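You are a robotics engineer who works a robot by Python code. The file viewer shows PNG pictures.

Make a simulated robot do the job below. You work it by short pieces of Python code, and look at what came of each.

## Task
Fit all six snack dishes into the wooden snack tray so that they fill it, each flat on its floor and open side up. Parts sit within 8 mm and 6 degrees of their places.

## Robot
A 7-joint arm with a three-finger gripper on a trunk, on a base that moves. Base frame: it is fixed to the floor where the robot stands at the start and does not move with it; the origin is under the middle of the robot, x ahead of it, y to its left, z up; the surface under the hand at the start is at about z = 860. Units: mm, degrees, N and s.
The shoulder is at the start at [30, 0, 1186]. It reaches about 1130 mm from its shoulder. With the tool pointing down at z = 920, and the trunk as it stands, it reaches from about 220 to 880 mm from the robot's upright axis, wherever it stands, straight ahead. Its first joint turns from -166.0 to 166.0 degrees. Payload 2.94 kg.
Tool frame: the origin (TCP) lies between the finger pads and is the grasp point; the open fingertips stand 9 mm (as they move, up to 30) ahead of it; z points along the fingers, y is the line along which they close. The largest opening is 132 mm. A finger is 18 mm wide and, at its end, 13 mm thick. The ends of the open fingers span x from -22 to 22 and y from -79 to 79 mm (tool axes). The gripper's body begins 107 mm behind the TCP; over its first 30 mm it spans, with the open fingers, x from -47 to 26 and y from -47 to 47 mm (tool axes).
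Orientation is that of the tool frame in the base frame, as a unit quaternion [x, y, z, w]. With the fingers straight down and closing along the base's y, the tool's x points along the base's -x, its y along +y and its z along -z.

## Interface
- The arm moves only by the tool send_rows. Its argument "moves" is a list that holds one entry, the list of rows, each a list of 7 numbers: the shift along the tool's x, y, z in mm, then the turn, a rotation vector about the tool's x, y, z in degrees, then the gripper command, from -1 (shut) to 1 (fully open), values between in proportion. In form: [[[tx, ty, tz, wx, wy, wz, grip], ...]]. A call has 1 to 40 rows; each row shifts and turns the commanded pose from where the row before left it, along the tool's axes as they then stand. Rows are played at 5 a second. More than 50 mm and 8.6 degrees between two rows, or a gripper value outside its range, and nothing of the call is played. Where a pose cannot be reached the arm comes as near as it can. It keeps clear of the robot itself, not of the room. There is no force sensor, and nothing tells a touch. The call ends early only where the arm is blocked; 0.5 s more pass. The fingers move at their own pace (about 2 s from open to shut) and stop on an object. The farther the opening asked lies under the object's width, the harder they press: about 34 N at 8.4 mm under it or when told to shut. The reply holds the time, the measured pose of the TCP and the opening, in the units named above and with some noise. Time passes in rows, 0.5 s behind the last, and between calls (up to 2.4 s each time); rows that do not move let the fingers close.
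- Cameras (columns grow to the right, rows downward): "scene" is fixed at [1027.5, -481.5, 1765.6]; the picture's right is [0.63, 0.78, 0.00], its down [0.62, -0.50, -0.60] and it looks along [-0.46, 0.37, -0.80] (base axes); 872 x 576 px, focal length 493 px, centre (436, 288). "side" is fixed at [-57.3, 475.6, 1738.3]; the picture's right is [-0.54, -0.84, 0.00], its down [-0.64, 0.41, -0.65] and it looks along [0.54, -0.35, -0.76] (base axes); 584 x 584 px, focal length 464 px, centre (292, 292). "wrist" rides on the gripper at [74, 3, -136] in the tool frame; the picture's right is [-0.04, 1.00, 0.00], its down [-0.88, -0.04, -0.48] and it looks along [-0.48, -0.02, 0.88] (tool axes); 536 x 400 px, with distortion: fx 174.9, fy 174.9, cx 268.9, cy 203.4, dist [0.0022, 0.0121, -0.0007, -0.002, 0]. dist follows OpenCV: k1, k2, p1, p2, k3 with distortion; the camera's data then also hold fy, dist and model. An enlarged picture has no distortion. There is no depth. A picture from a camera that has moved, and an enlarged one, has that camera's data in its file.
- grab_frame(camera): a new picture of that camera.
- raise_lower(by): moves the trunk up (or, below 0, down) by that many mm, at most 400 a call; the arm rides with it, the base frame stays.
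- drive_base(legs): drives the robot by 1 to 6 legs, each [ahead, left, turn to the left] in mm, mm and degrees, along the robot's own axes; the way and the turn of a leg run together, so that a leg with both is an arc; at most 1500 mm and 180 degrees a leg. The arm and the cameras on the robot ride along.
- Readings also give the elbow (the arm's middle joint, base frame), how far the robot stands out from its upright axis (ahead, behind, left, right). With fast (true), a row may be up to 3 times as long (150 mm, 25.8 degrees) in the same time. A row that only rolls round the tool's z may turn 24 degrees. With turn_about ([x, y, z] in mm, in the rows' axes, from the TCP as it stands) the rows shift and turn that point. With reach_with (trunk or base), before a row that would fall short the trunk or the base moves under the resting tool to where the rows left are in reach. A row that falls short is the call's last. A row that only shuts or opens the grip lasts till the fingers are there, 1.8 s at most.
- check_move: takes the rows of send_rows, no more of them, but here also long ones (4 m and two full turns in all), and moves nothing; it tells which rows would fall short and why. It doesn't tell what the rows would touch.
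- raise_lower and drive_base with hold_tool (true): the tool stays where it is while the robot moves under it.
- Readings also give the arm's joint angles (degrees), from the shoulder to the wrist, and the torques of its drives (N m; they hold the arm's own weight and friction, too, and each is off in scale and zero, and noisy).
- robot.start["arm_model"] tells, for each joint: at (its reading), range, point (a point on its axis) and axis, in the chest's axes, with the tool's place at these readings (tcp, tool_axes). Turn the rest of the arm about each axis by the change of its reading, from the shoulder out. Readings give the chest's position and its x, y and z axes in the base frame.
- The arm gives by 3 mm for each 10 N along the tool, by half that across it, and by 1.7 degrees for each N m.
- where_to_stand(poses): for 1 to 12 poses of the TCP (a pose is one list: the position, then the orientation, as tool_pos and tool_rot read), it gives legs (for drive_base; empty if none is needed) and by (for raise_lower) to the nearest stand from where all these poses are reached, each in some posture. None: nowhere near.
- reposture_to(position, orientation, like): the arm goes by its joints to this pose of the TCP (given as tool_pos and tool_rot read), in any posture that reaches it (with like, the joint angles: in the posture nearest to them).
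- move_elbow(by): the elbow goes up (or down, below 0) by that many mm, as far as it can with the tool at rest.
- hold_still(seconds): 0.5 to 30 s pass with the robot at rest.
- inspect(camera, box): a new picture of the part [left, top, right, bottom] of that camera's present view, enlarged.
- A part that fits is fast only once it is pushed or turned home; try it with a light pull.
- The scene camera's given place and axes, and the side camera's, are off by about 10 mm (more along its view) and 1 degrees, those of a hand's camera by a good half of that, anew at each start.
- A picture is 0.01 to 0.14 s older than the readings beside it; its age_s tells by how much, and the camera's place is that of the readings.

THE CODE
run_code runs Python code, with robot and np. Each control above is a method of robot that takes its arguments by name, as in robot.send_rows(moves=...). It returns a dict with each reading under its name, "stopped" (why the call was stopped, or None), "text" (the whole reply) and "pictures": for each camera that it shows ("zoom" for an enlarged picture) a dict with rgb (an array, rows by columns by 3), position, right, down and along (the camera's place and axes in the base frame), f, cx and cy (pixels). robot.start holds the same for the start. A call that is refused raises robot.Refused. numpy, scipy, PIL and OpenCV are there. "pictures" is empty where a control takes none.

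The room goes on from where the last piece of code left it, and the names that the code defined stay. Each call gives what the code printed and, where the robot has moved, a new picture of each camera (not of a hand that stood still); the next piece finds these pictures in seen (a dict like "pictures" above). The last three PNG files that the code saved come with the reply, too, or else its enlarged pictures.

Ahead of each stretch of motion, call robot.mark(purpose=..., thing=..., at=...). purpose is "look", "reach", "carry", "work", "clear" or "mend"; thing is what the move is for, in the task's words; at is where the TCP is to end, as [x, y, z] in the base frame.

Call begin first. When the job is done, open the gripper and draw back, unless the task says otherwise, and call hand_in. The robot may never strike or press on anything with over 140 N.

Request:
begin()

```text
The code runs in /workdir/runs/start0.
t: 0.0
tool_pos: [479.7, 138.5, 1163.6]
tool_rot: [0.0, 1.0, -0.001, -0.001]
width: 132.0
joint angles: [-16.9, -4.5, 21.9, 103.4, 0.0, 59.0, 16.9]
joint torques: [-0.39, -18.03, -20.5, -10.95, -0.01, -0.02, 0.06]
elbow: [116.6, 25.8, 1608.7]
trunk travel left (down, up): [-250.0, 290.0]
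robot x, y, heading: [1.4, 1.5, 0.3]
stands out: [538.0, 270.0, 277.0, 270.0]
chest position: [4.0, 1.7, 1185.7]
chest axes: [[1.0, 0.0, -0.0032], [0.0, 1.0, -0.0018], [0.0032, 0.0018, 1.0]]
at 0 s; pictures: scene, wrist, side
```

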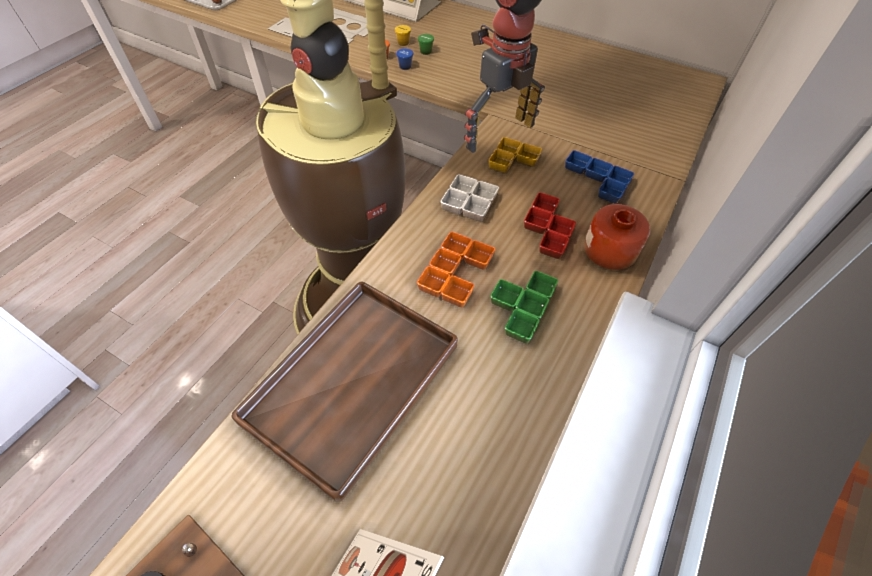

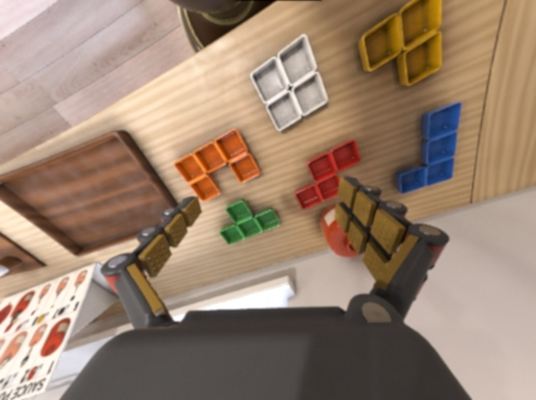

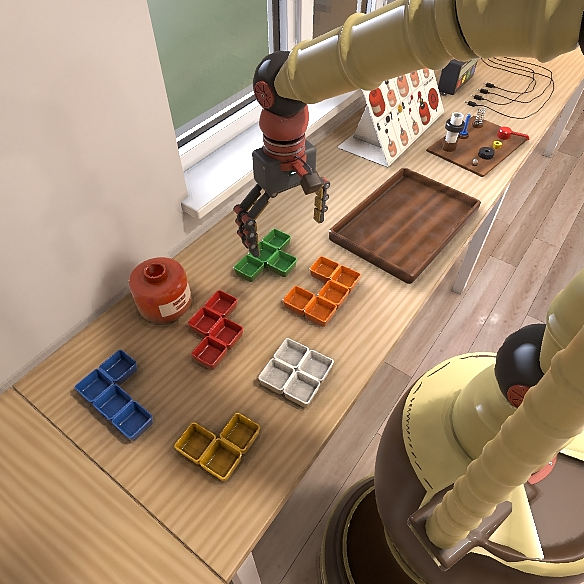

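```python
import numpy as np, cv2, pickle
from PIL import Image
print(robot.start.keys())
for k,v in robot.start.items():
    if k not in('pictures',): print(k, v)
P0=robot.start['pictures']
for c,p in P0.items():
    print(c,{k:(v if k!='rgb' else v.shape) for k,v in p.items()})
Z={}
def zoom(cam,box,name):
    r=robot.inspect(camera=cam,box=box)
    p=r['pictures']['zoom']
    Z[name]=p
    Image.fromarray(p['rgb']).save(name+'.png')
    print(name,{k:(v if k!='rgb' else v.shape) for k,v in p.items()})
    return p
zoom('scene',[410,120,660,350],'sc_pieces')
zoom('scene',[220,270,470,510],'sc_tray')
zoom('side',[60,220,370,500],'sd_pieces')
```

```text
dict_keys(['stopped', 'text', 't', 'tool_pos', 'tool_rot', 'width', 'joint angles', 'joint torques', 'elbow', 'trunk travel left (down, up)', 'robot x, y, heading', 'stands out', 'chest position', 'chest axes', 'pictures', 'arm_model'])
stopped None
text t: 0.0
tool_pos: [479.7, 138.5, 1163.6]
tool_rot: [0.0, 1.0, -0.001, -0.001]
width: 132.0
joint angles: [-16.9, -4.5, 21.9, 103.4, 0.0, 59.0, 16.9]
joint torques: [-0.39, -18.03, -20.5, -10.95, -0.01, -0.02, 0.06]
elbow: [116.6, 25.8, 1608.7]
trunk travel left (down, up): [-250.0, 290.0]
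robot x, y, heading: [1.4, 1.5, 0.3]
stands out: [538.0, 270.0, 277.0, 270.0]
chest position: [4.0, 1.7, 1185.7]
chest axes: [[1.0, 0.0, -0.0032], [0.0, 1.0, -0.0018], [0.0032, 0.0018, 1.0]]
t 0.0
tool_pos [479.7, 138.5, 1163.6]
tool_rot [0.0, 1.0, -0.001, -0.001]
width 132.0
joint angles [-16.9, -4.5, 21.9, 103.4, 0.0, 59.0, 16.9]
joint torques [-0.39, -18.03, -20.5, -10.95, -0.01, -0.02, 0.06]
elbow [116.6, 25.8, 1608.7]
trunk travel left (down, up) [-250.0, 290.0]
robot x, y, heading [1.4, 1.5, 0.3]
stands out [538.0, 270.0, 277.0, 270.0]
chest position [4.0, 1.7, 1185.7]
chest axes [[1.0, 0.0, -0.0032], [0.0, 1.0, -0.0018], [0.0032, 0.0018, 1.0]]
arm_model {'at': [-16.92, -4.46, 21.91, 103.38, 0.0, 59.03, 16.92], 'range': [[-164.0, 164.0], [-84.0, 118.0], [-26.0, 95.0], [2.0, 147.0], [-164.0, 164.0], [-115.0, 115.0], [-172.0, 172.0]], 'point': [[26.7, -1.8, -176.8], [26.2, -2.1, 1.2], [8.8, -7.5, 224.0], [110.3, 23.2, 425.2], [239.3, 62.4, 393.7], [470.3, 132.8, 250.7], [470.7, 133.0, 180.7]], 'axis': [[0.0032, 0.0018, -1.0], [-0.2911, 0.9567, 0.0007], [-0.2911, 0.9567, 0.0007], [-0.2911, 0.9567, 0.0007], [0.8231, 0.2508, -0.5095], [-0.2911, 0.9567, 0.0008], [0.0056, 0.0025, -1.0]], 'slides': [False, False, False, False, False, False, False], 'tcp': [471.8, 133.5, -17.3], 'tool_axes': [[-1.0, 0.0, -0.0056], [0.0, 1.0, 0.0025], [0.0056, 0.0025, -1.0]]}
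scene {'position': array([1027.5, -481.5, 1765.6]), 'right': array([0.6277, 0.7785, 0.    ]), 'down': array([ 0.6246, -0.5037, -0.5968]), 'along': array([-0.4646,  0.3746, -0.8024]), 'f': 492.8, 'cx': 436.0, 'cy': 288.0, 'age_s': 0.093, 'rgb': (576, 872, 3)}
wrist {'position': array([ 405.3,  140.8, 1299.8]), 'right': array([ 4.330e-02,  9.991e-01, -8.000e-04]), 'down': array([ 0.8779, -0.0377,  0.4775]), 'along': array([ 0.477 , -0.0213, -0.8787]), 'f': 174.9, 'cx': 268.9, 'cy': 203.4, 'fy': 174.9, 'dist': array([ 0.0022,  0.0121, -0.0007, -0.002 ,  0.    ]), 'model': 'radial', 'age_s': 0.072, 'rgb': (400, 536, 3)}
side {'position': array([ -57.3,  475.6, 1738.3]), 'right': array([-0.5428, -0.8399,  0.    ]), 'down': array([-0.6407,  0.414 , -0.6466]), 'along': array([ 0.5431, -0.351 , -0.7628]), 'f': 464.4, 'cx': 292.0, 'cy': 292.0, 'age_s': 0.087, 'rgb': (584, 584, 3)}
sc_pieces {'position': array([1027.5, -481.5, 1765.6]), 'right': array([0.6277, 0.7785, 0.    ]), 'down': array([ 0.6246, -0.5037, -0.5968]), 'along': array([-0.4646,  0.3746, -0.8024]), 'f': 1234.1, 'cx': 188.1, 'cy': 420.7, 'age_s': 0.093, 'rgb': (576, 872, 3)}
sc_tray {'position': array([1027.5, -481.5, 1765.6]), 'right': array([0.6277, 0.7785, 0.    ]), 'down': array([ 0.6246, -0.5037, -0.5968]), 'along': array([-0.4646,  0.3746, -0.8024]), 'f': 1182.7, 'cx': 654.4, 'cy': 43.2, 'age_s': 0.093, 'rgb': (576, 872, 3)}
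sd_pieces {'position': array([ -57.3,  475.6, 1738.3]), 'right': array([-0.5428, -0.8399,  0.    ]), 'down': array([-0.6407,  0.414 , -0.6466]), 'along': array([ 0.5431, -0.351 , -0.7628]), 'f': 874.9, 'cx': 437.1, 'cy': 163.9, 'age_s': 0.087, 'rgb': (584, 584, 3)}
at 0 s; pictures: sc_pieces.png, sc_tray.png, sd_pieces.png
```

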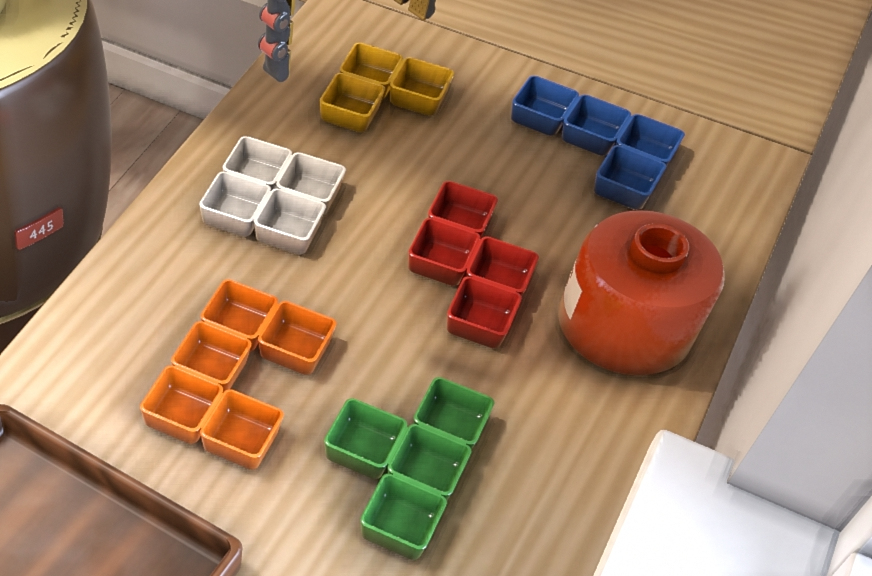

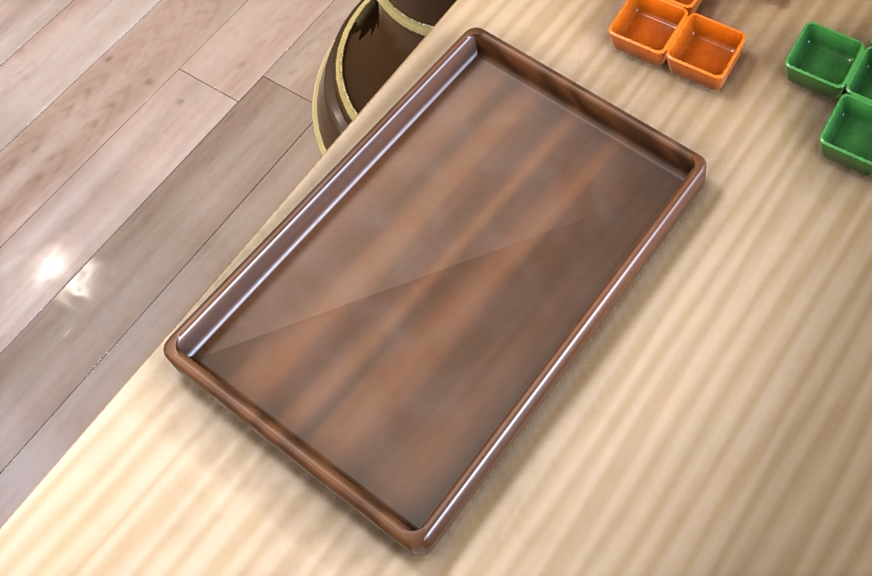

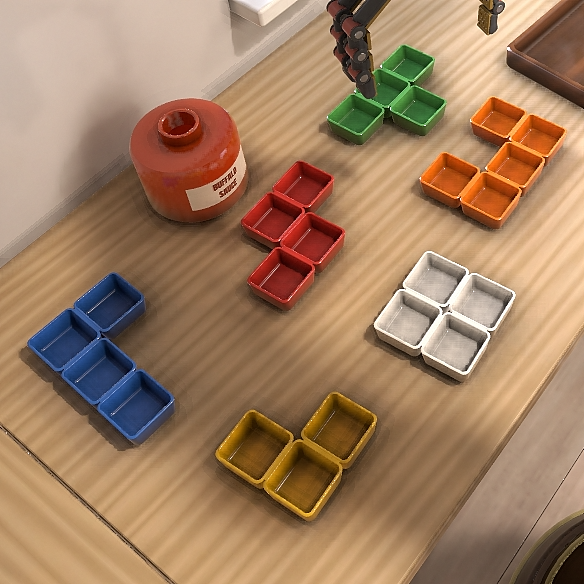

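```python
zoom('side',[215,130,355,270],'sd_grip')
zoom('scene',[430,20,590,160],'sc_grip')
zoom('side',[160,390,280,500],'sd_yellow')
```

```text
sd_grip {'position': array([ -57.3,  475.6, 1738.3]), 'right': array([-0.5428, -0.8399,  0.    ]), 'down': array([-0.6407,  0.414 , -0.6466]), 'along': array([ 0.5431, -0.351 , -0.7628]), 'f': 1937.2, 'cx': 321.2, 'cy': 675.8, 'age_s': 0.087, 'rgb': (584, 584, 3)}
sc_grip {'position': array([1027.5, -481.5, 1765.6]), 'right': array([0.6277, 0.7785, 0.    ]), 'down': array([ 0.6246, -0.5037, -0.5968]), 'along': array([-0.4646,  0.3746, -0.8024]), 'f': 2027.5, 'cx': 131.5, 'cy': 1102.6, 'age_s': 0.093, 'rgb': (576, 872, 3)}
sd_yellow {'position': array([ -57.3,  475.6, 1738.3]), 'right': array([-0.5428, -0.8399,  0.    ]), 'down': array([-0.6407,  0.414 , -0.6466]), 'along': array([ 0.5431, -0.351 , -0.7628]), 'f': 2260.1, 'cx': 642.4, 'cy': -452.6, 'age_s': 0.087, 'rgb': (584, 584, 3)}
at 0 s; pictures: sd_grip.png, sc_grip.png, sd_yellow.png
```

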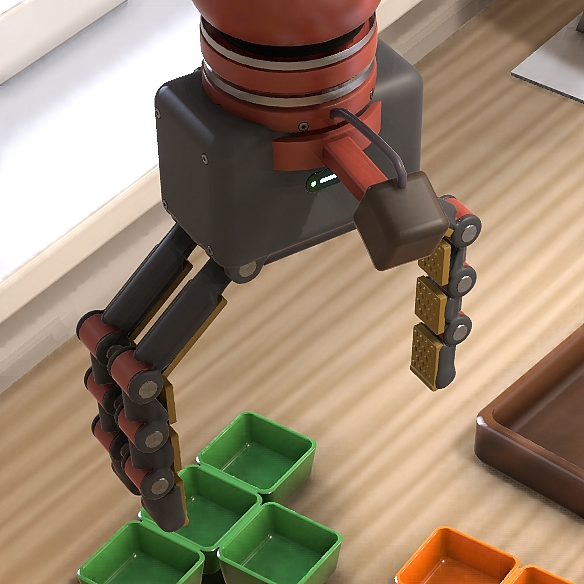

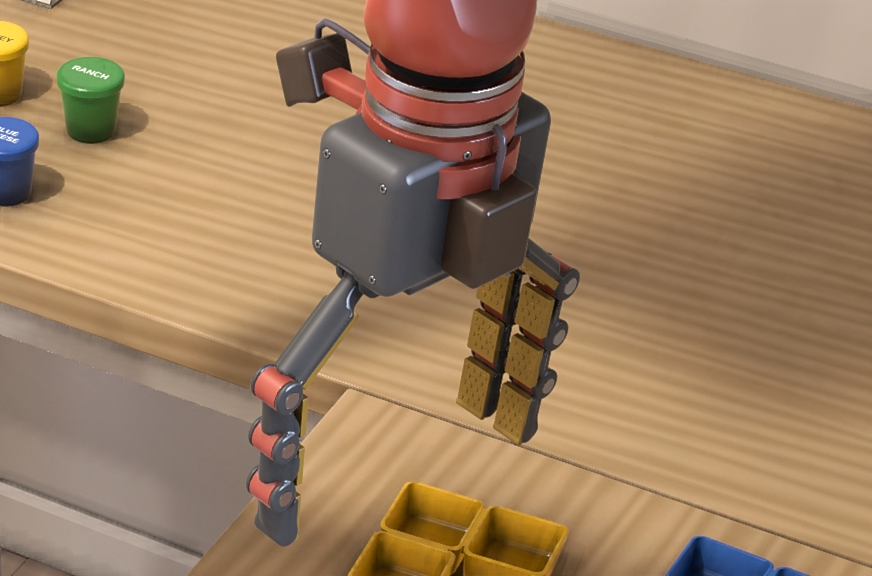

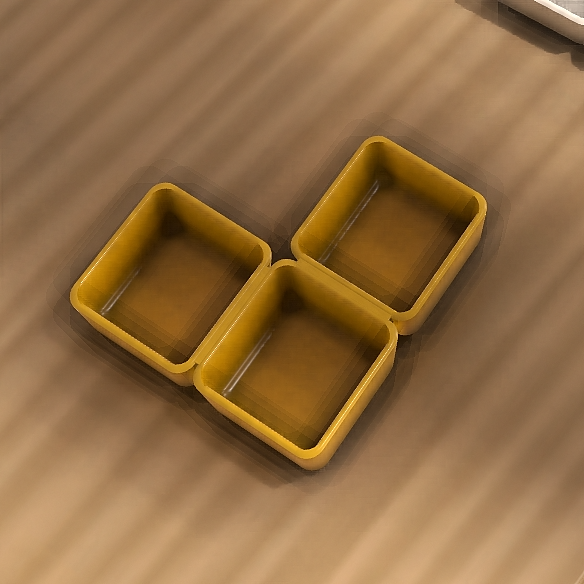

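```python
zoom('wrist',[160,0,480,260],'wr_pieces')
zoom('side',[320,150,490,300],'sd_tray')
zoom('wrist',[0,100,260,300],'wr_tray')
```

```text
wr_pieces {'position': array([ 405.3,  140.8, 1299.8]), 'right': array([ 4.330e-02,  9.991e-01, -8.000e-04]), 'down': array([ 0.8779, -0.0377,  0.4775]), 'along': array([ 0.477 , -0.0213, -0.8787]), 'f': 271.7, 'cx': 191.5, 'cy': 307.5, 'age_s': 0.072, 'rgb': (396, 536, 3)}
sd_tray {'position': array([ -57.3,  475.6, 1738.3]), 'right': array([-0.5428, -0.8399,  0.    ]), 'down': array([-0.6407,  0.414 , -0.6466]), 'along': array([ 0.5431, -0.351 , -0.7628]), 'f': 1595.3, 'cx': -96.2, 'cy': 522.2, 'age_s': 0.087, 'rgb': (584, 584, 3)}
wr_tray {'position': array([ 405.3,  140.8, 1299.8]), 'right': array([ 4.330e-02,  9.991e-01, -8.000e-04]), 'down': array([ 0.8779, -0.0377,  0.4775]), 'along': array([ 0.477 , -0.0213, -0.8787]), 'f': 346.8, 'cx': 526.6, 'cy': 204.1, 'age_s': 0.072, 'rgb': (396, 536, 3)}
at 0 s; pictures: wr_pieces.png, sd_tray.png, wr_tray.png
```

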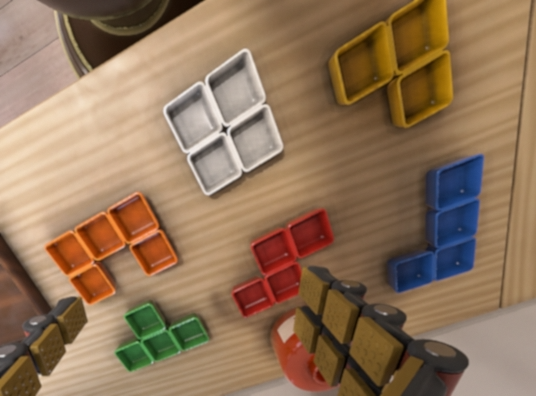

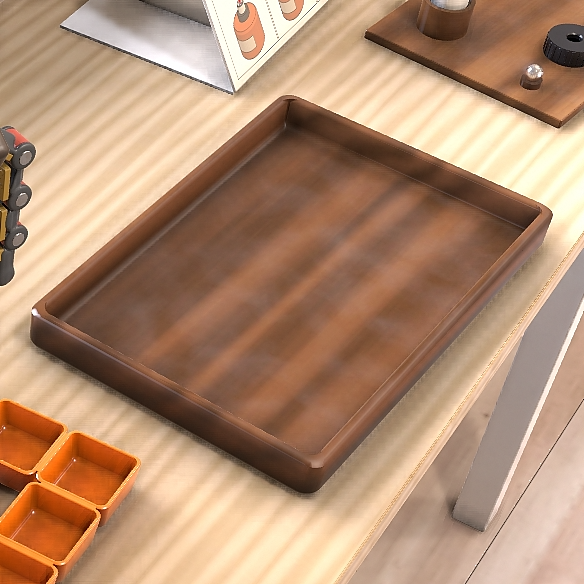

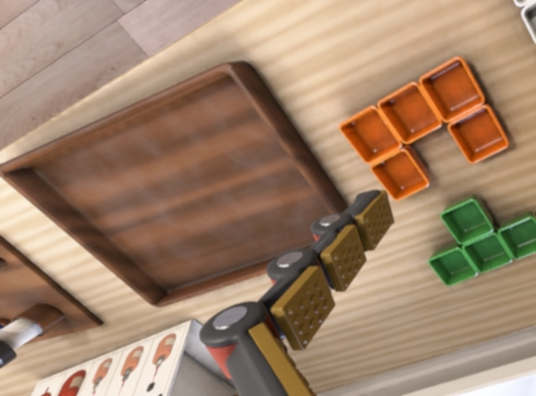

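```python
def zq(cam,box,name):
    r=robot.inspect(camera=cam,box=box)
    p=r['pictures']['zoom']; Z[name]=p
    Image.fromarray(p['rgb']).save('z_'+name+'.jpg',quality=95)
    return p
def proj(p,X):
    X=np.asarray(X,float); d=X-p['position']
    x=d@p['right']; y=d@p['down']; z=d@p['along']
    u=x/z; v=y/z
    if 'dist' in p and p['dist'] is not None:
        k1,k2,p1,p2,k3=p['dist']; r2=u*u+v*v
        s=1+k1*r2+k2*r2**2+k3*r2**3
        u,v=u*s+2*p1*u*v+p2*(r2+2*u*u), v*s+p1*(r2+2*v*v)+2*p2*u*v
    return np.stack([p['f']*u+p['cx'],p.get('fy',p['f'])*v+p['cy']],-1)
def ray(p,uv):
    uv=np.asarray(uv,float)
    u=(uv[...,0]-p['cx'])/p['f']; v=(uv[...,1]-p['cy'])/p.get('fy',p['f'])
    if 'dist' in p and p['dist'] is not None:
        k1,k2,p1,p2,k3=p['dist']; u0,v0=u.copy(),v.copy()
        for i in range(20):
            r2=u*u+v*v; s=1+k1*r2+k2*r2**2+k3*r2**3
            u,v=(u0-2*p1*u*v-p2*(r2+2*u*u))/s,(v0-p1*(r2+2*v*v)-2*p2*u*v)/s
    d=u[...,None]*p['right']+v[...,None]*p['down']+p['along']
    return d/np.linalg.norm(d,axis=-1,keepdims=True)
def onz(p,uv,z):
    d=ray(p,uv); t=(z-p['position'][2])/d[...,2]
    return p['position']+t[...,None]*d
def ortho(p,z,x0,x1,y0,y1,s=2):
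    # picture: columns = -y (left = +y), rows = -x (up = +x)
    xs=np.arange(x1,x0,-1/s); ys=np.arange(y1,y0,-1/s)
    X,Y=np.meshgrid(xs,ys,indexing='ij')
    uv=proj(p,np.stack([X,Y,np.full_like(X,z)],-1)).astype(np.float32)
    return cv2.remap(p['rgb'],uv[...,0],uv[...,1],cv2.INTER_CUBIC)
ims=[ortho(p,885,250,850,-450,500,1) for p in (P0['scene'],P0['side'],P0['wrist'])]
Image.fromarray(np.vstack(ims)).save('ortho.png')
```

```text
at 0 s; pictures: ortho.png
```

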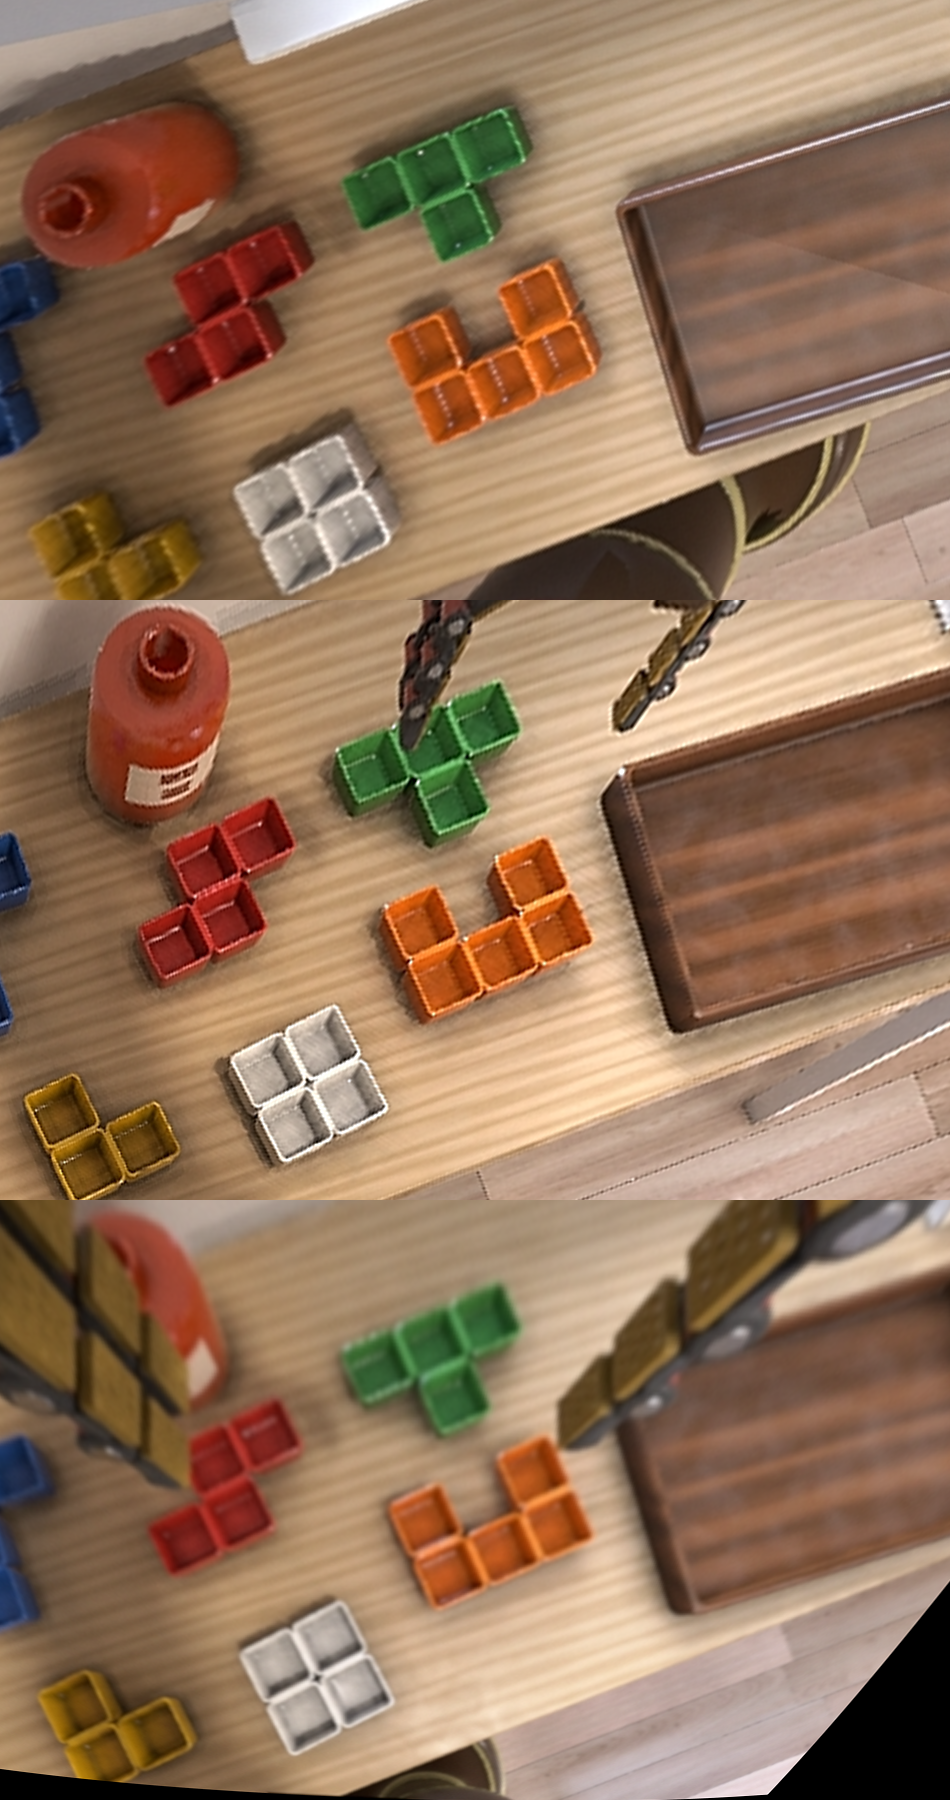

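```python
def xy(u,v): return np.array([850-v,500-u])
rough={'green':xy(440,165),'orange':xy(500,345),'red':xy(225,305),'white':xy(312,500),'yellow':xy(105,545),'blue':xy(-20,330)}
def zoom_at(cam,X,half,name):
    uv=proj(P0[cam],X); H,W=P0[cam]['rgb'].shape[:2]
    hw=half*W/H
    box=[int(round(t)) for t in (uv[0]-hw,uv[1]-half,uv[0]+hw,uv[1]+half)]
    box=[max(0,box[0]),max(0,box[1]),min(W,box[2]),min(H,box[3])]
    return zq(cam,box,name)
for n,c in rough.items():
    for cam in ('scene','side'):
        p=zoom_at(cam,[c[0],c[1],880],49 if cam=='scene' else 52,cam+'_'+n)
        print(n,cam,p['f'],p['rgb'].shape)
Image.fromarray(np.vstack([np.hstack([Z['scene_'+n]['rgb'] for n in r]) for r in (('green','orange'),('red','white'),('yellow','blue'))])).save('a.png')
Image.fromarray(np.vstack([np.hstack([Z['side_'+n]['rgb'] for n in r]) for r in (('green','orange','red'),('white','yellow','blue'))])).save('b.png')
```

```text
green scene 2896.4 (576, 872, 3)
green side 2607.8 (584, 584, 3)
orange scene 2884.0 (576, 872, 3)
orange side 2607.8 (584, 584, 3)
red scene 2896.4 (576, 872, 3)
red side 2607.8 (584, 584, 3)
white scene 2896.4 (576, 872, 3)
white side 2607.8 (584, 584, 3)
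yellow scene 2896.4 (576, 872, 3)
yellow side 2607.8 (584, 584, 3)
blue scene 2896.4 (576, 872, 3)
blue side 2607.8 (584, 584, 3)
at 0 s; pictures: a.png, b.png
```

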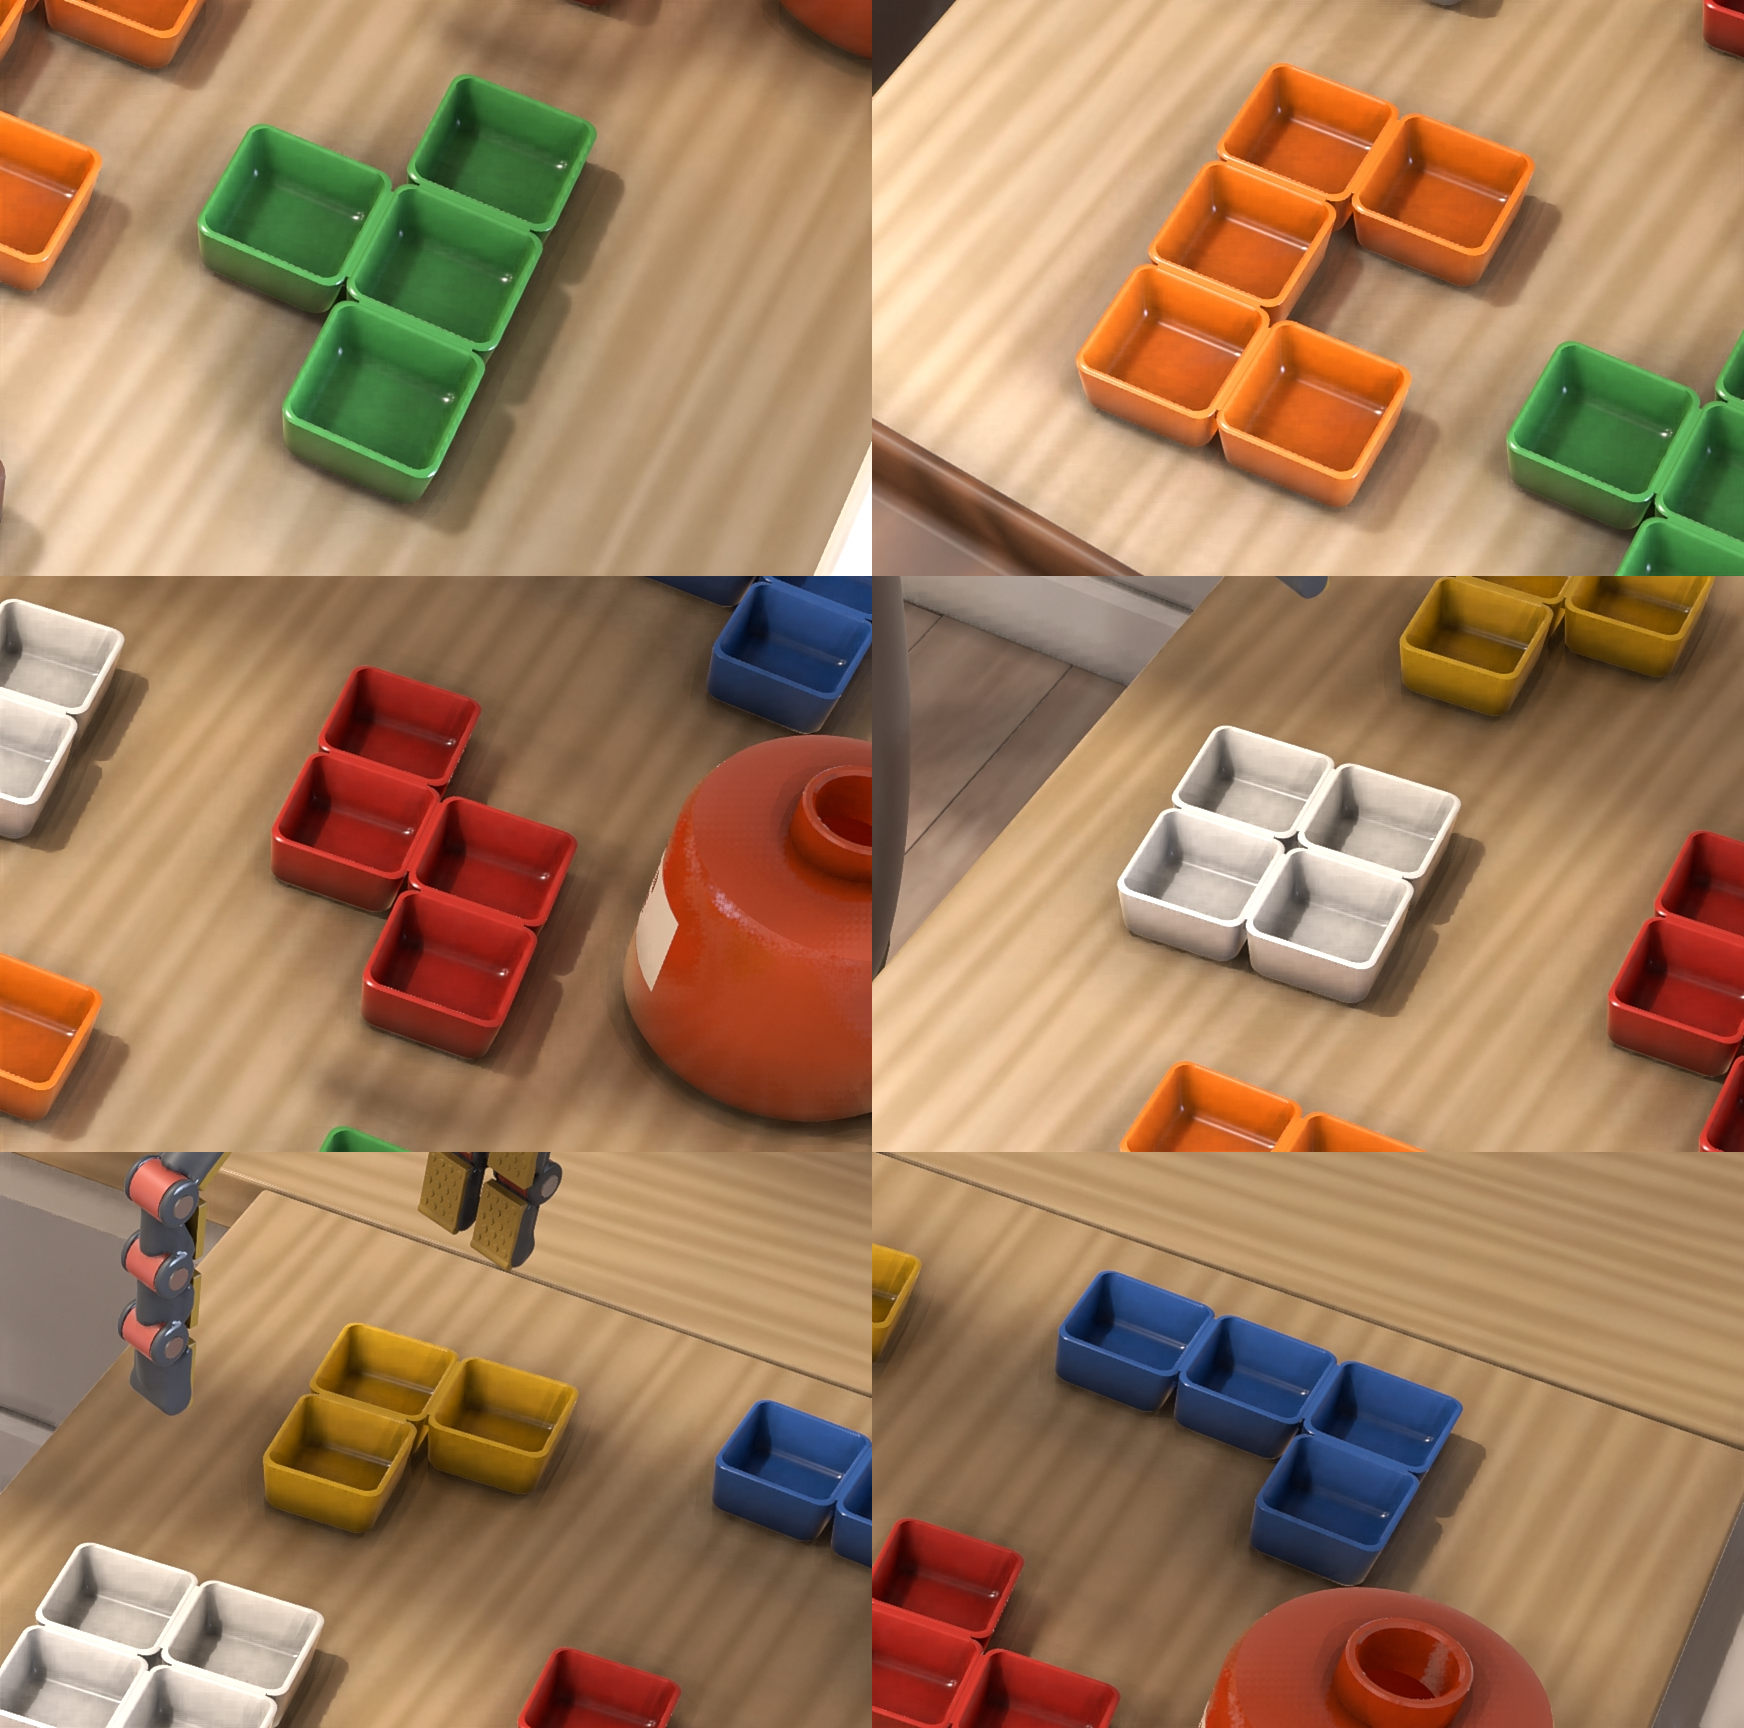

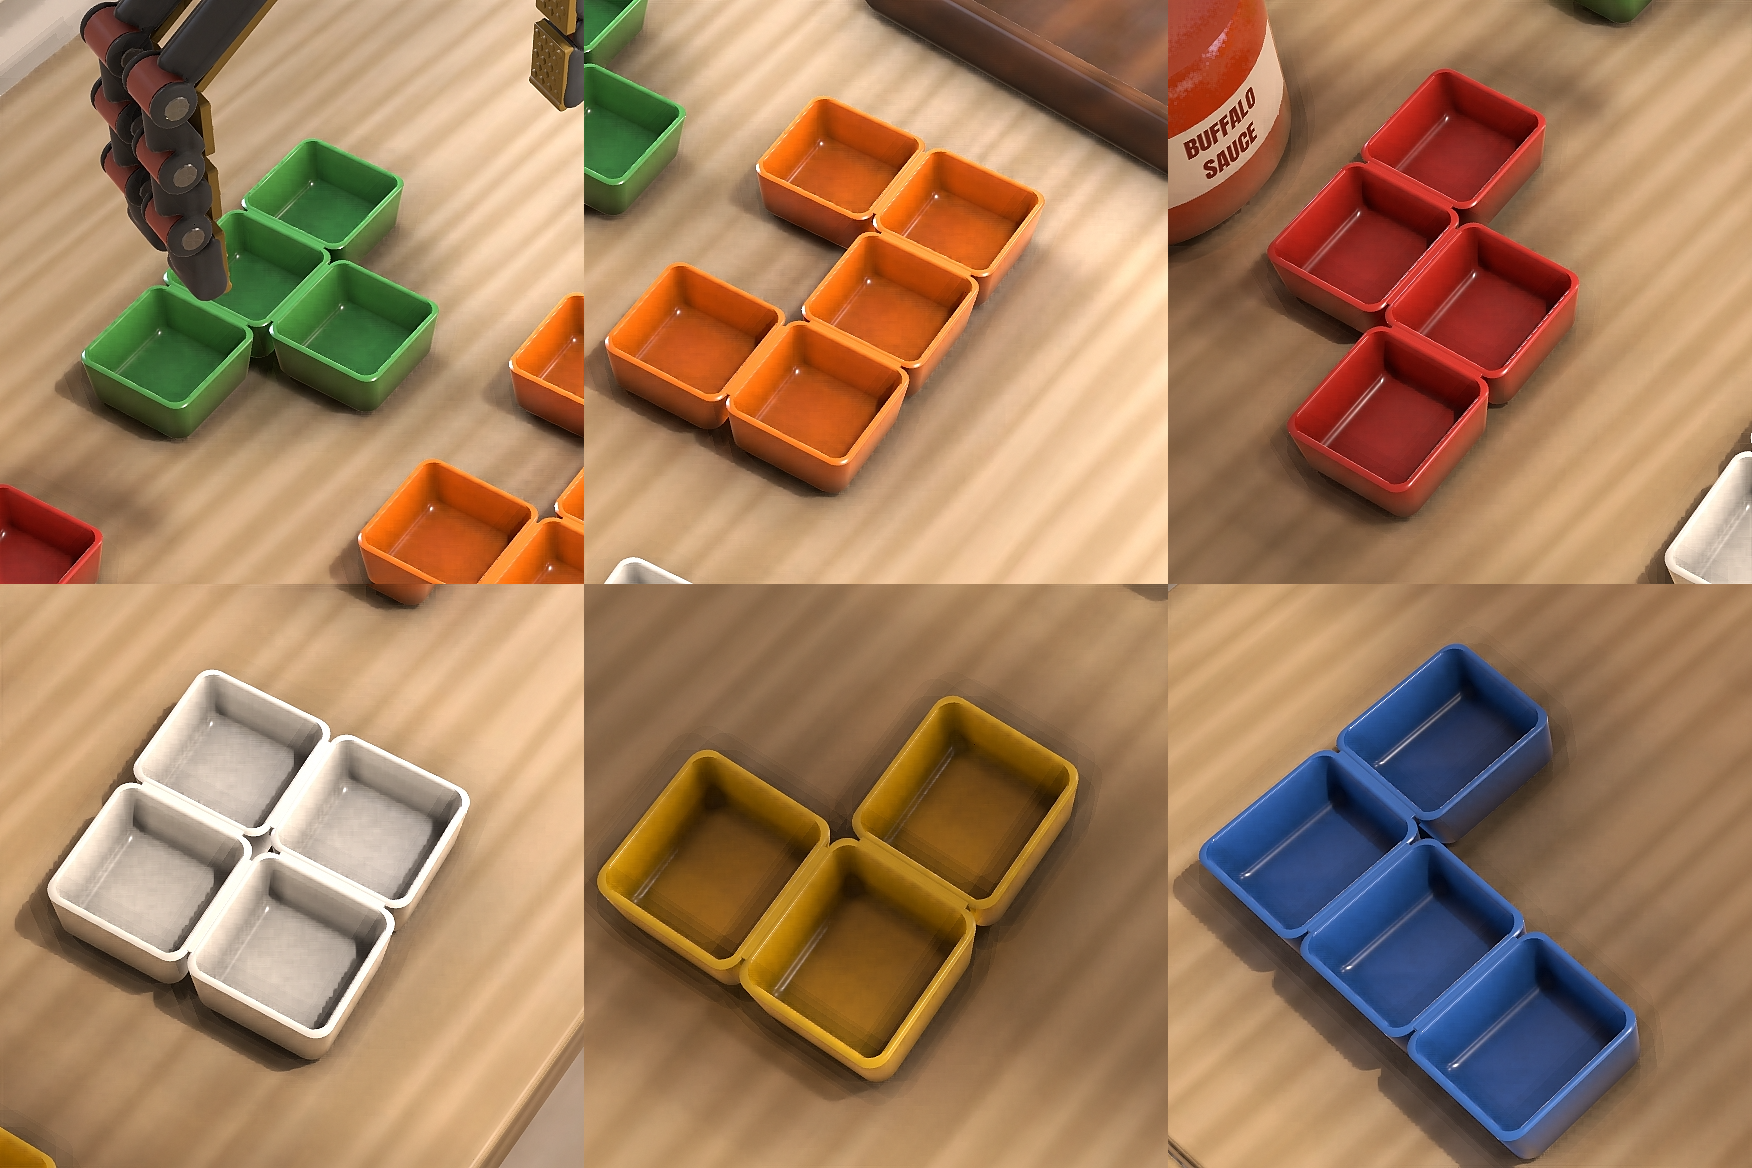

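```python
from scipy.optimize import least_squares
from scipy.spatial.transform import Rotation as Rot
from scipy import ndimage as ndi
CELLS={'green':[(0,-1),(0,0),(0,1),(-1,0)],'orange':[(0,-1),(0,0),(0,1),(1,-1),(1,1)],'red':[(1,0),(1,-1),(0,1),(0,0)],
'white':[(0,0),(0,1),(1,0),(1,1)],'yellow':[(0,0),(1,0),(0,-1)],'blue':[(0,0),(1,0),(2,0),(2,-1)]}
NAMES=list(CELLS)
cl={'scene':{'green':((0,0),{(-1,0):(295.5,204.75),(0,1):(503.25,151.75),(0,-1):(384.75,389.25)}),
'orange':((872,0),{(0,1):(1309.5,132),(1,1):(1445.75,184),(0,-1):(1173.5,341.5),(1,-1):(1317.5,399.5)}),
'red':((0,576),{(0,1):(401,726),(0,0):(356,816),(1,0):(493,861),(1,-1):(450,958)}),
'white':((872,576),{(0,1):(1253.5,781),(1,1):(1381,820),(0,0):(1201.5,867),(1,0):(1331,908)}),
'yellow':((0,1152),{(0,0):(385,1371),(1,0):(504,1407),(0,-1):(340,1446)}),
'blue':((872,1152),{(0,0):(1136,1324.5),(2,0):(1384,1417),(2,-1):(1336,1491)})},
'side':{'green':((0,0),{(0,1):(168.5,347),(-1,0):(357,321),(0,-1):(323.5,194.5)}),
'orange':((584,0),{(1,-1):(841,157),(0,-1):(960.5,212),(1,1):(696,331),(0,1):(820,392)}),
'red':((1168,0),{(1,-1):(1454,138.5),(0,1):(1390,407.5),(1,0):(1365,237),(0,0):(1484,300)}),
'white':((0,584),{(1,0):(233.5,752),(0,0):(371,821),(1,1):(152,871),(0,1):(293.5,943.5)}),
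'yellow':((584,584),{(1,0):(715,859),(0,0):(859,952),(0,-1):(966,801.5)}),
'blue':((1168,584),{(2,-1):(1443,731),(2,0):(1309,844),(0,0):(1522,1036)})}}
def corr(p,c):
    # c: shift (camera axes, mm), rotation (camera axes, deg)
    R=np.stack([p['right'],p['down'],p['along']],1)
    U,_,Vt=np.linalg.svd(R); R=U@Vt
    q=dict(p); q['position']=p['position']+R@np.asarray(c[:3])
    R2=R@Rot.from_rotvec(np.radians(c[3:6])).as_matrix()
    q['right'],q['down'],q['along']=R2.T
    return q
def R2(th):
    t=np.radians(th); return np.array([[np.cos(t),-np.sin(t)],[np.sin(t),np.cos(t)]])
def place(pose,L,z):
    L=np.asarray(L,float); P=L@R2(pose[2]).T+np.asarray(pose[:2])
    return np.concatenate([P,np.broadcast_to(np.asarray(z,float),P.shape[:-1])[...,None]],-1)
def res0(v):
    cs={'scene':v[0:6],'side':v[6:12]}; pitch,zr=v[12:14]; r=[]
    for cam in cl:
        for k,n in enumerate(NAMES):
            off,d=cl[cam][n]; p=corr(Z[cam+'_'+n],cs[cam])
            for c,uv in d.items():
                r+=list((proj(p,place(v[14+3*k:17+3*k],np.array(c)*pitch,zr))-(np.array(uv)-off))/1.5)
        r+=list(cs[cam]/np.array([7,7,12,.7,.7,.7]))
    r.append((zr-886)/6)
    return np.array(r)
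v0=np.r_[np.zeros(12),57,885,np.concatenate([[*rough[n],19] for n in NAMES])]
s=least_squares(res0,v0); v=s.x
np.set_printoptions(precision=2,suppress=True,linewidth=150)
print(v[:6],v[6:12],v[12:14]); print(v[14:].reshape(-1,3)); print(np.std(s.fun),np.abs(s.fun).max())
CC={'scene':v[:6].copy(),'side':v[6:12].copy()}; PITCH,ZR=v[12:14]
POSE={n:v[14+3*k:17+3*k].copy() for k,n in enumerate(NAMES)}
def ortho_local(p,pose,z,a0,a1,b0,b1,s=5):
    A,B=np.meshgrid(np.arange(a1,a0,-1/s),np.arange(b1,b0,-1/s),indexing='ij')
    uv=proj(p,place(pose,np.stack([A,B],-1),z)).astype(np.float32)
    return cv2.remap(p['rgb'],uv[...,0],uv[...,1],cv2.INTER_CUBIC)
ims=[ortho_local(corr(Z[c+'_white'],CC[c]),POSE['white'],ZR,-45,105,-45,105,6) for c in ('scene','side')]
Image.fromarray(np.hstack(ims)).save('a.png')
```

```text
[ 1.36  2.06 -4.37 -0.36  0.81 -0.21] [1.09 4.77 4.42 0.28 0.   0.08] [ 60.1  889.13]
[[702.26  71.46  23.1 ]
 [492.39   0.32  23.99]
 [530.13 269.05  25.44]
 [349.59 150.85  26.86]
 [281.64 410.24  25.72]
 [443.23 519.56  18.73]]
0.39330733905808657 1.156677591803954
at 0 s; pictures: a.png
```

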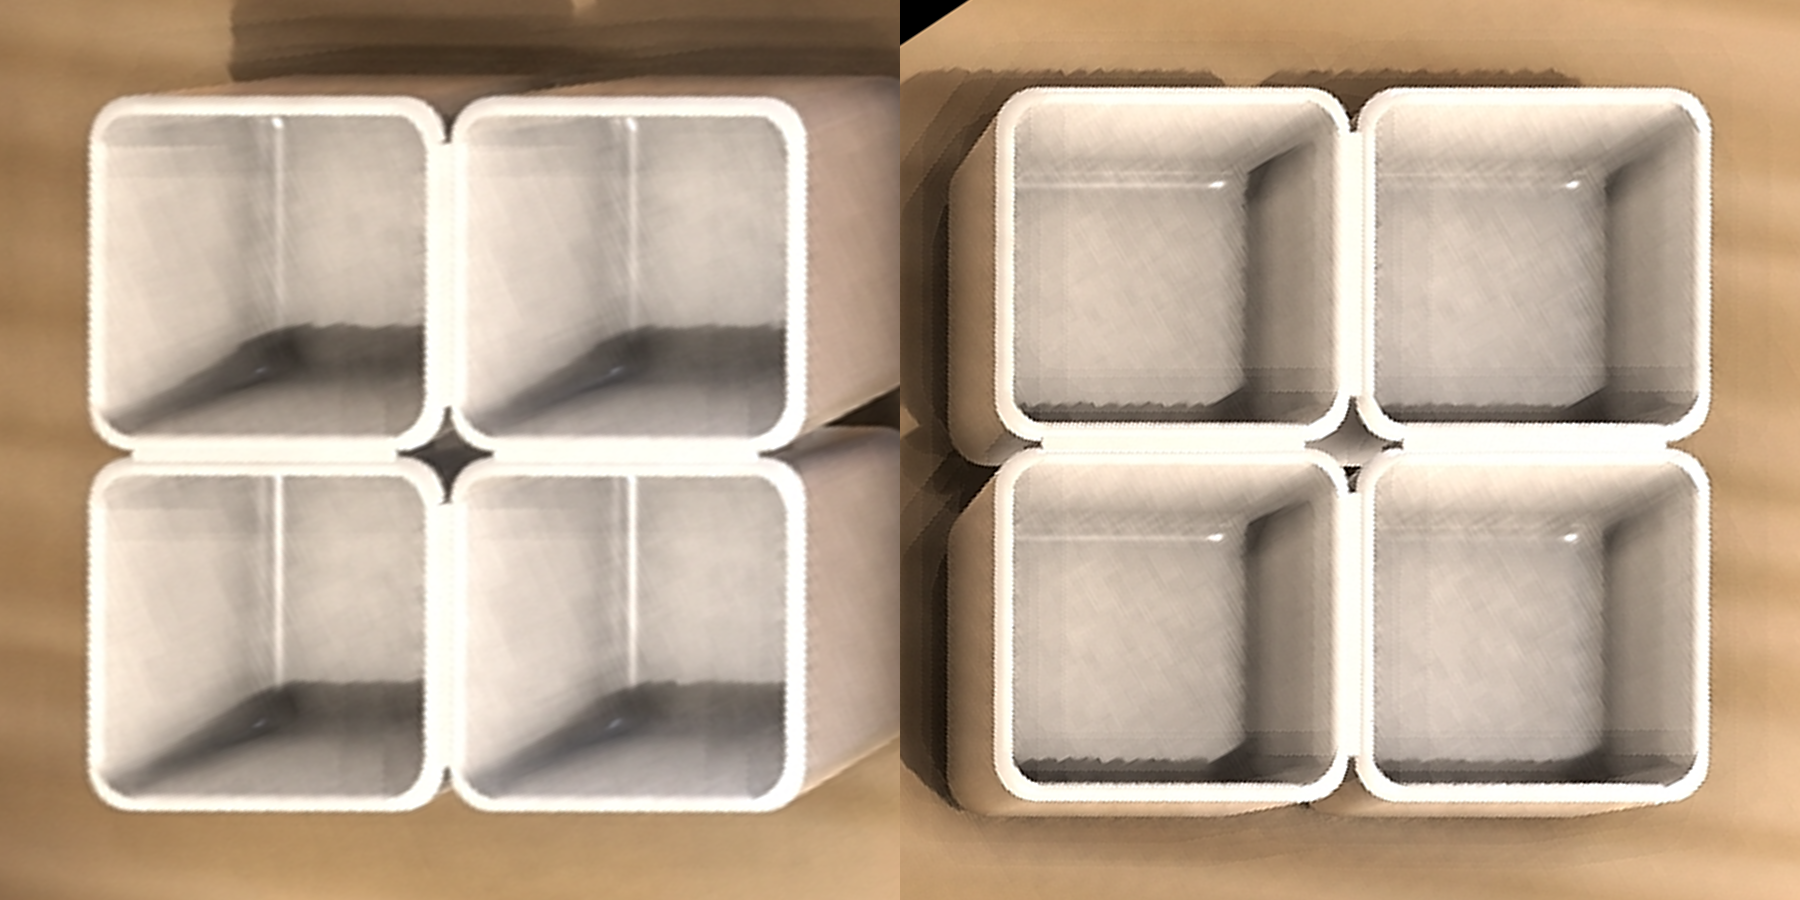

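```python
p=corr(Z['sd_tray'],CC['side']); q=corr(Z['sc_tray'],CC['scene'])
def tri(ps,uvs):
    A=np.zeros((3,3)); b=np.zeros(3)
    for p,uv in zip(ps,uvs):
        d=ray(p,uv); M=np.eye(3)-np.outer(d,d); A+=M; b+=M@p['position']
    X=np.linalg.solve(A,b)
    return X,[np.round(proj(p,X)-uv,1) for p,uv in zip(ps,uvs)]
tc=[]
for a,b in [((45,310),(694,163)),((316,453),(474,38)),((541,212),(177,344)),((289,101),(421,532))]:
    X,e=tri([p,q],[a,b]); print(X,e); tc.append(X)
tc=np.array(tc); print([np.linalg.norm(tc[i]-tc[(i+1)%4]) for i in range(4)])
for k in range(4):
    for cam in ('scene','side'):
        zoom_at(cam,tc[k]*0.85+0.15*tc.mean(0)-[0,0,10],49,f'{cam}_tc{k}')
Image.fromarray(np.vstack([np.hstack([Z[f'scene_tc{k}']['rgb'] for k in r]) for r in ((1,0),(2,3))])).save('a.png')
Image.fromarray(np.vstack([np.hstack([Z[f'side_tc{k}']['rgb'] for k in r]) for r in ((3,2),(0,1))])).save('b.png')
# tilings: grid 4 (i, away from robot) x 6 (j, to the left)
def rot(c,k):
    for _ in range(k%4): c=(-c[1],c[0])
    return c
PL={}
for n in NAMES:
    L=[];seen_=set()
    for k in (0,1,-1,2):
        cs=[rot(c,k) for c in CELLS[n]]
        for di in range(-4,8):
            for dj in range(-4,10):
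                S=frozenset((c[0]+di,c[1]+dj) for c in cs)
                if all(0<=i<4 and 0<=j<6 for i,j in S) and S not in seen_:
                    seen_.add(S); L.append((k,di,dj,S))
    PL[n]=L
SOL=[]
def rec(used,left,cur):
    if not left: SOL.append(dict(cur)); return
    c=min((i,j) for i in range(4) for j in range(6) if (i,j) not in used)
    for n in left:
        for pl in PL[n]:
            if c in pl[3] and not(pl[3]&used): rec(used|pl[3],[m for m in left if m!=n],cur+[(n,pl)])
rec(frozenset(),NAMES,[])
for s_ in SOL:
    print({n:s_[n][:3] for n in NAMES})
    for i in range(3,-1,-1): print(' '.join(next(n[0].upper() for n in NAMES if (i,j) in s_[n][3]) for j in range(5,-1,-1)))
```

```text
[ 663.27 -123.14  897.52] [array([0.9, 0.1]), array([0.9, 0. ])]
[ 435.96 -195.27  897.16] [array([-0.3,  0. ]), array([-0.3, -0. ])]
[ 537.44 -535.99  898.32] [array([-0.2,  0. ]), array([-0.2, -0. ])]
[ 769.36 -466.45  897.62] [array([-1.8,  0.1]), array([-2.2, -0.2])]
[np.float64(238.48045034049093), np.float64(355.5166056726559), np.float64(242.11954323096467), np.float64(359.3194135299928)]
{'green': (2, 0, 2), 'orange': (2, 3, 1), 'red': (1, 1, 0), 'white': (0, 2, 4), 'yellow': (0, 0, 5), 'blue': (2, 3, 3)}
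W W B O O O
W W B O R O
Y B B G R R
Y Y G G G R
{'green': (0, 3, 3), 'orange': (0, 0, 4), 'red': (1, 2, 4), 'white': (0, 0, 0), 'yellow': (2, 3, 0), 'blue': (0, 0, 2)}
R G G G Y Y
R R G B B Y
O R O B W W
O O O B W W
at 0 s; pictures: a.png, b.png
```

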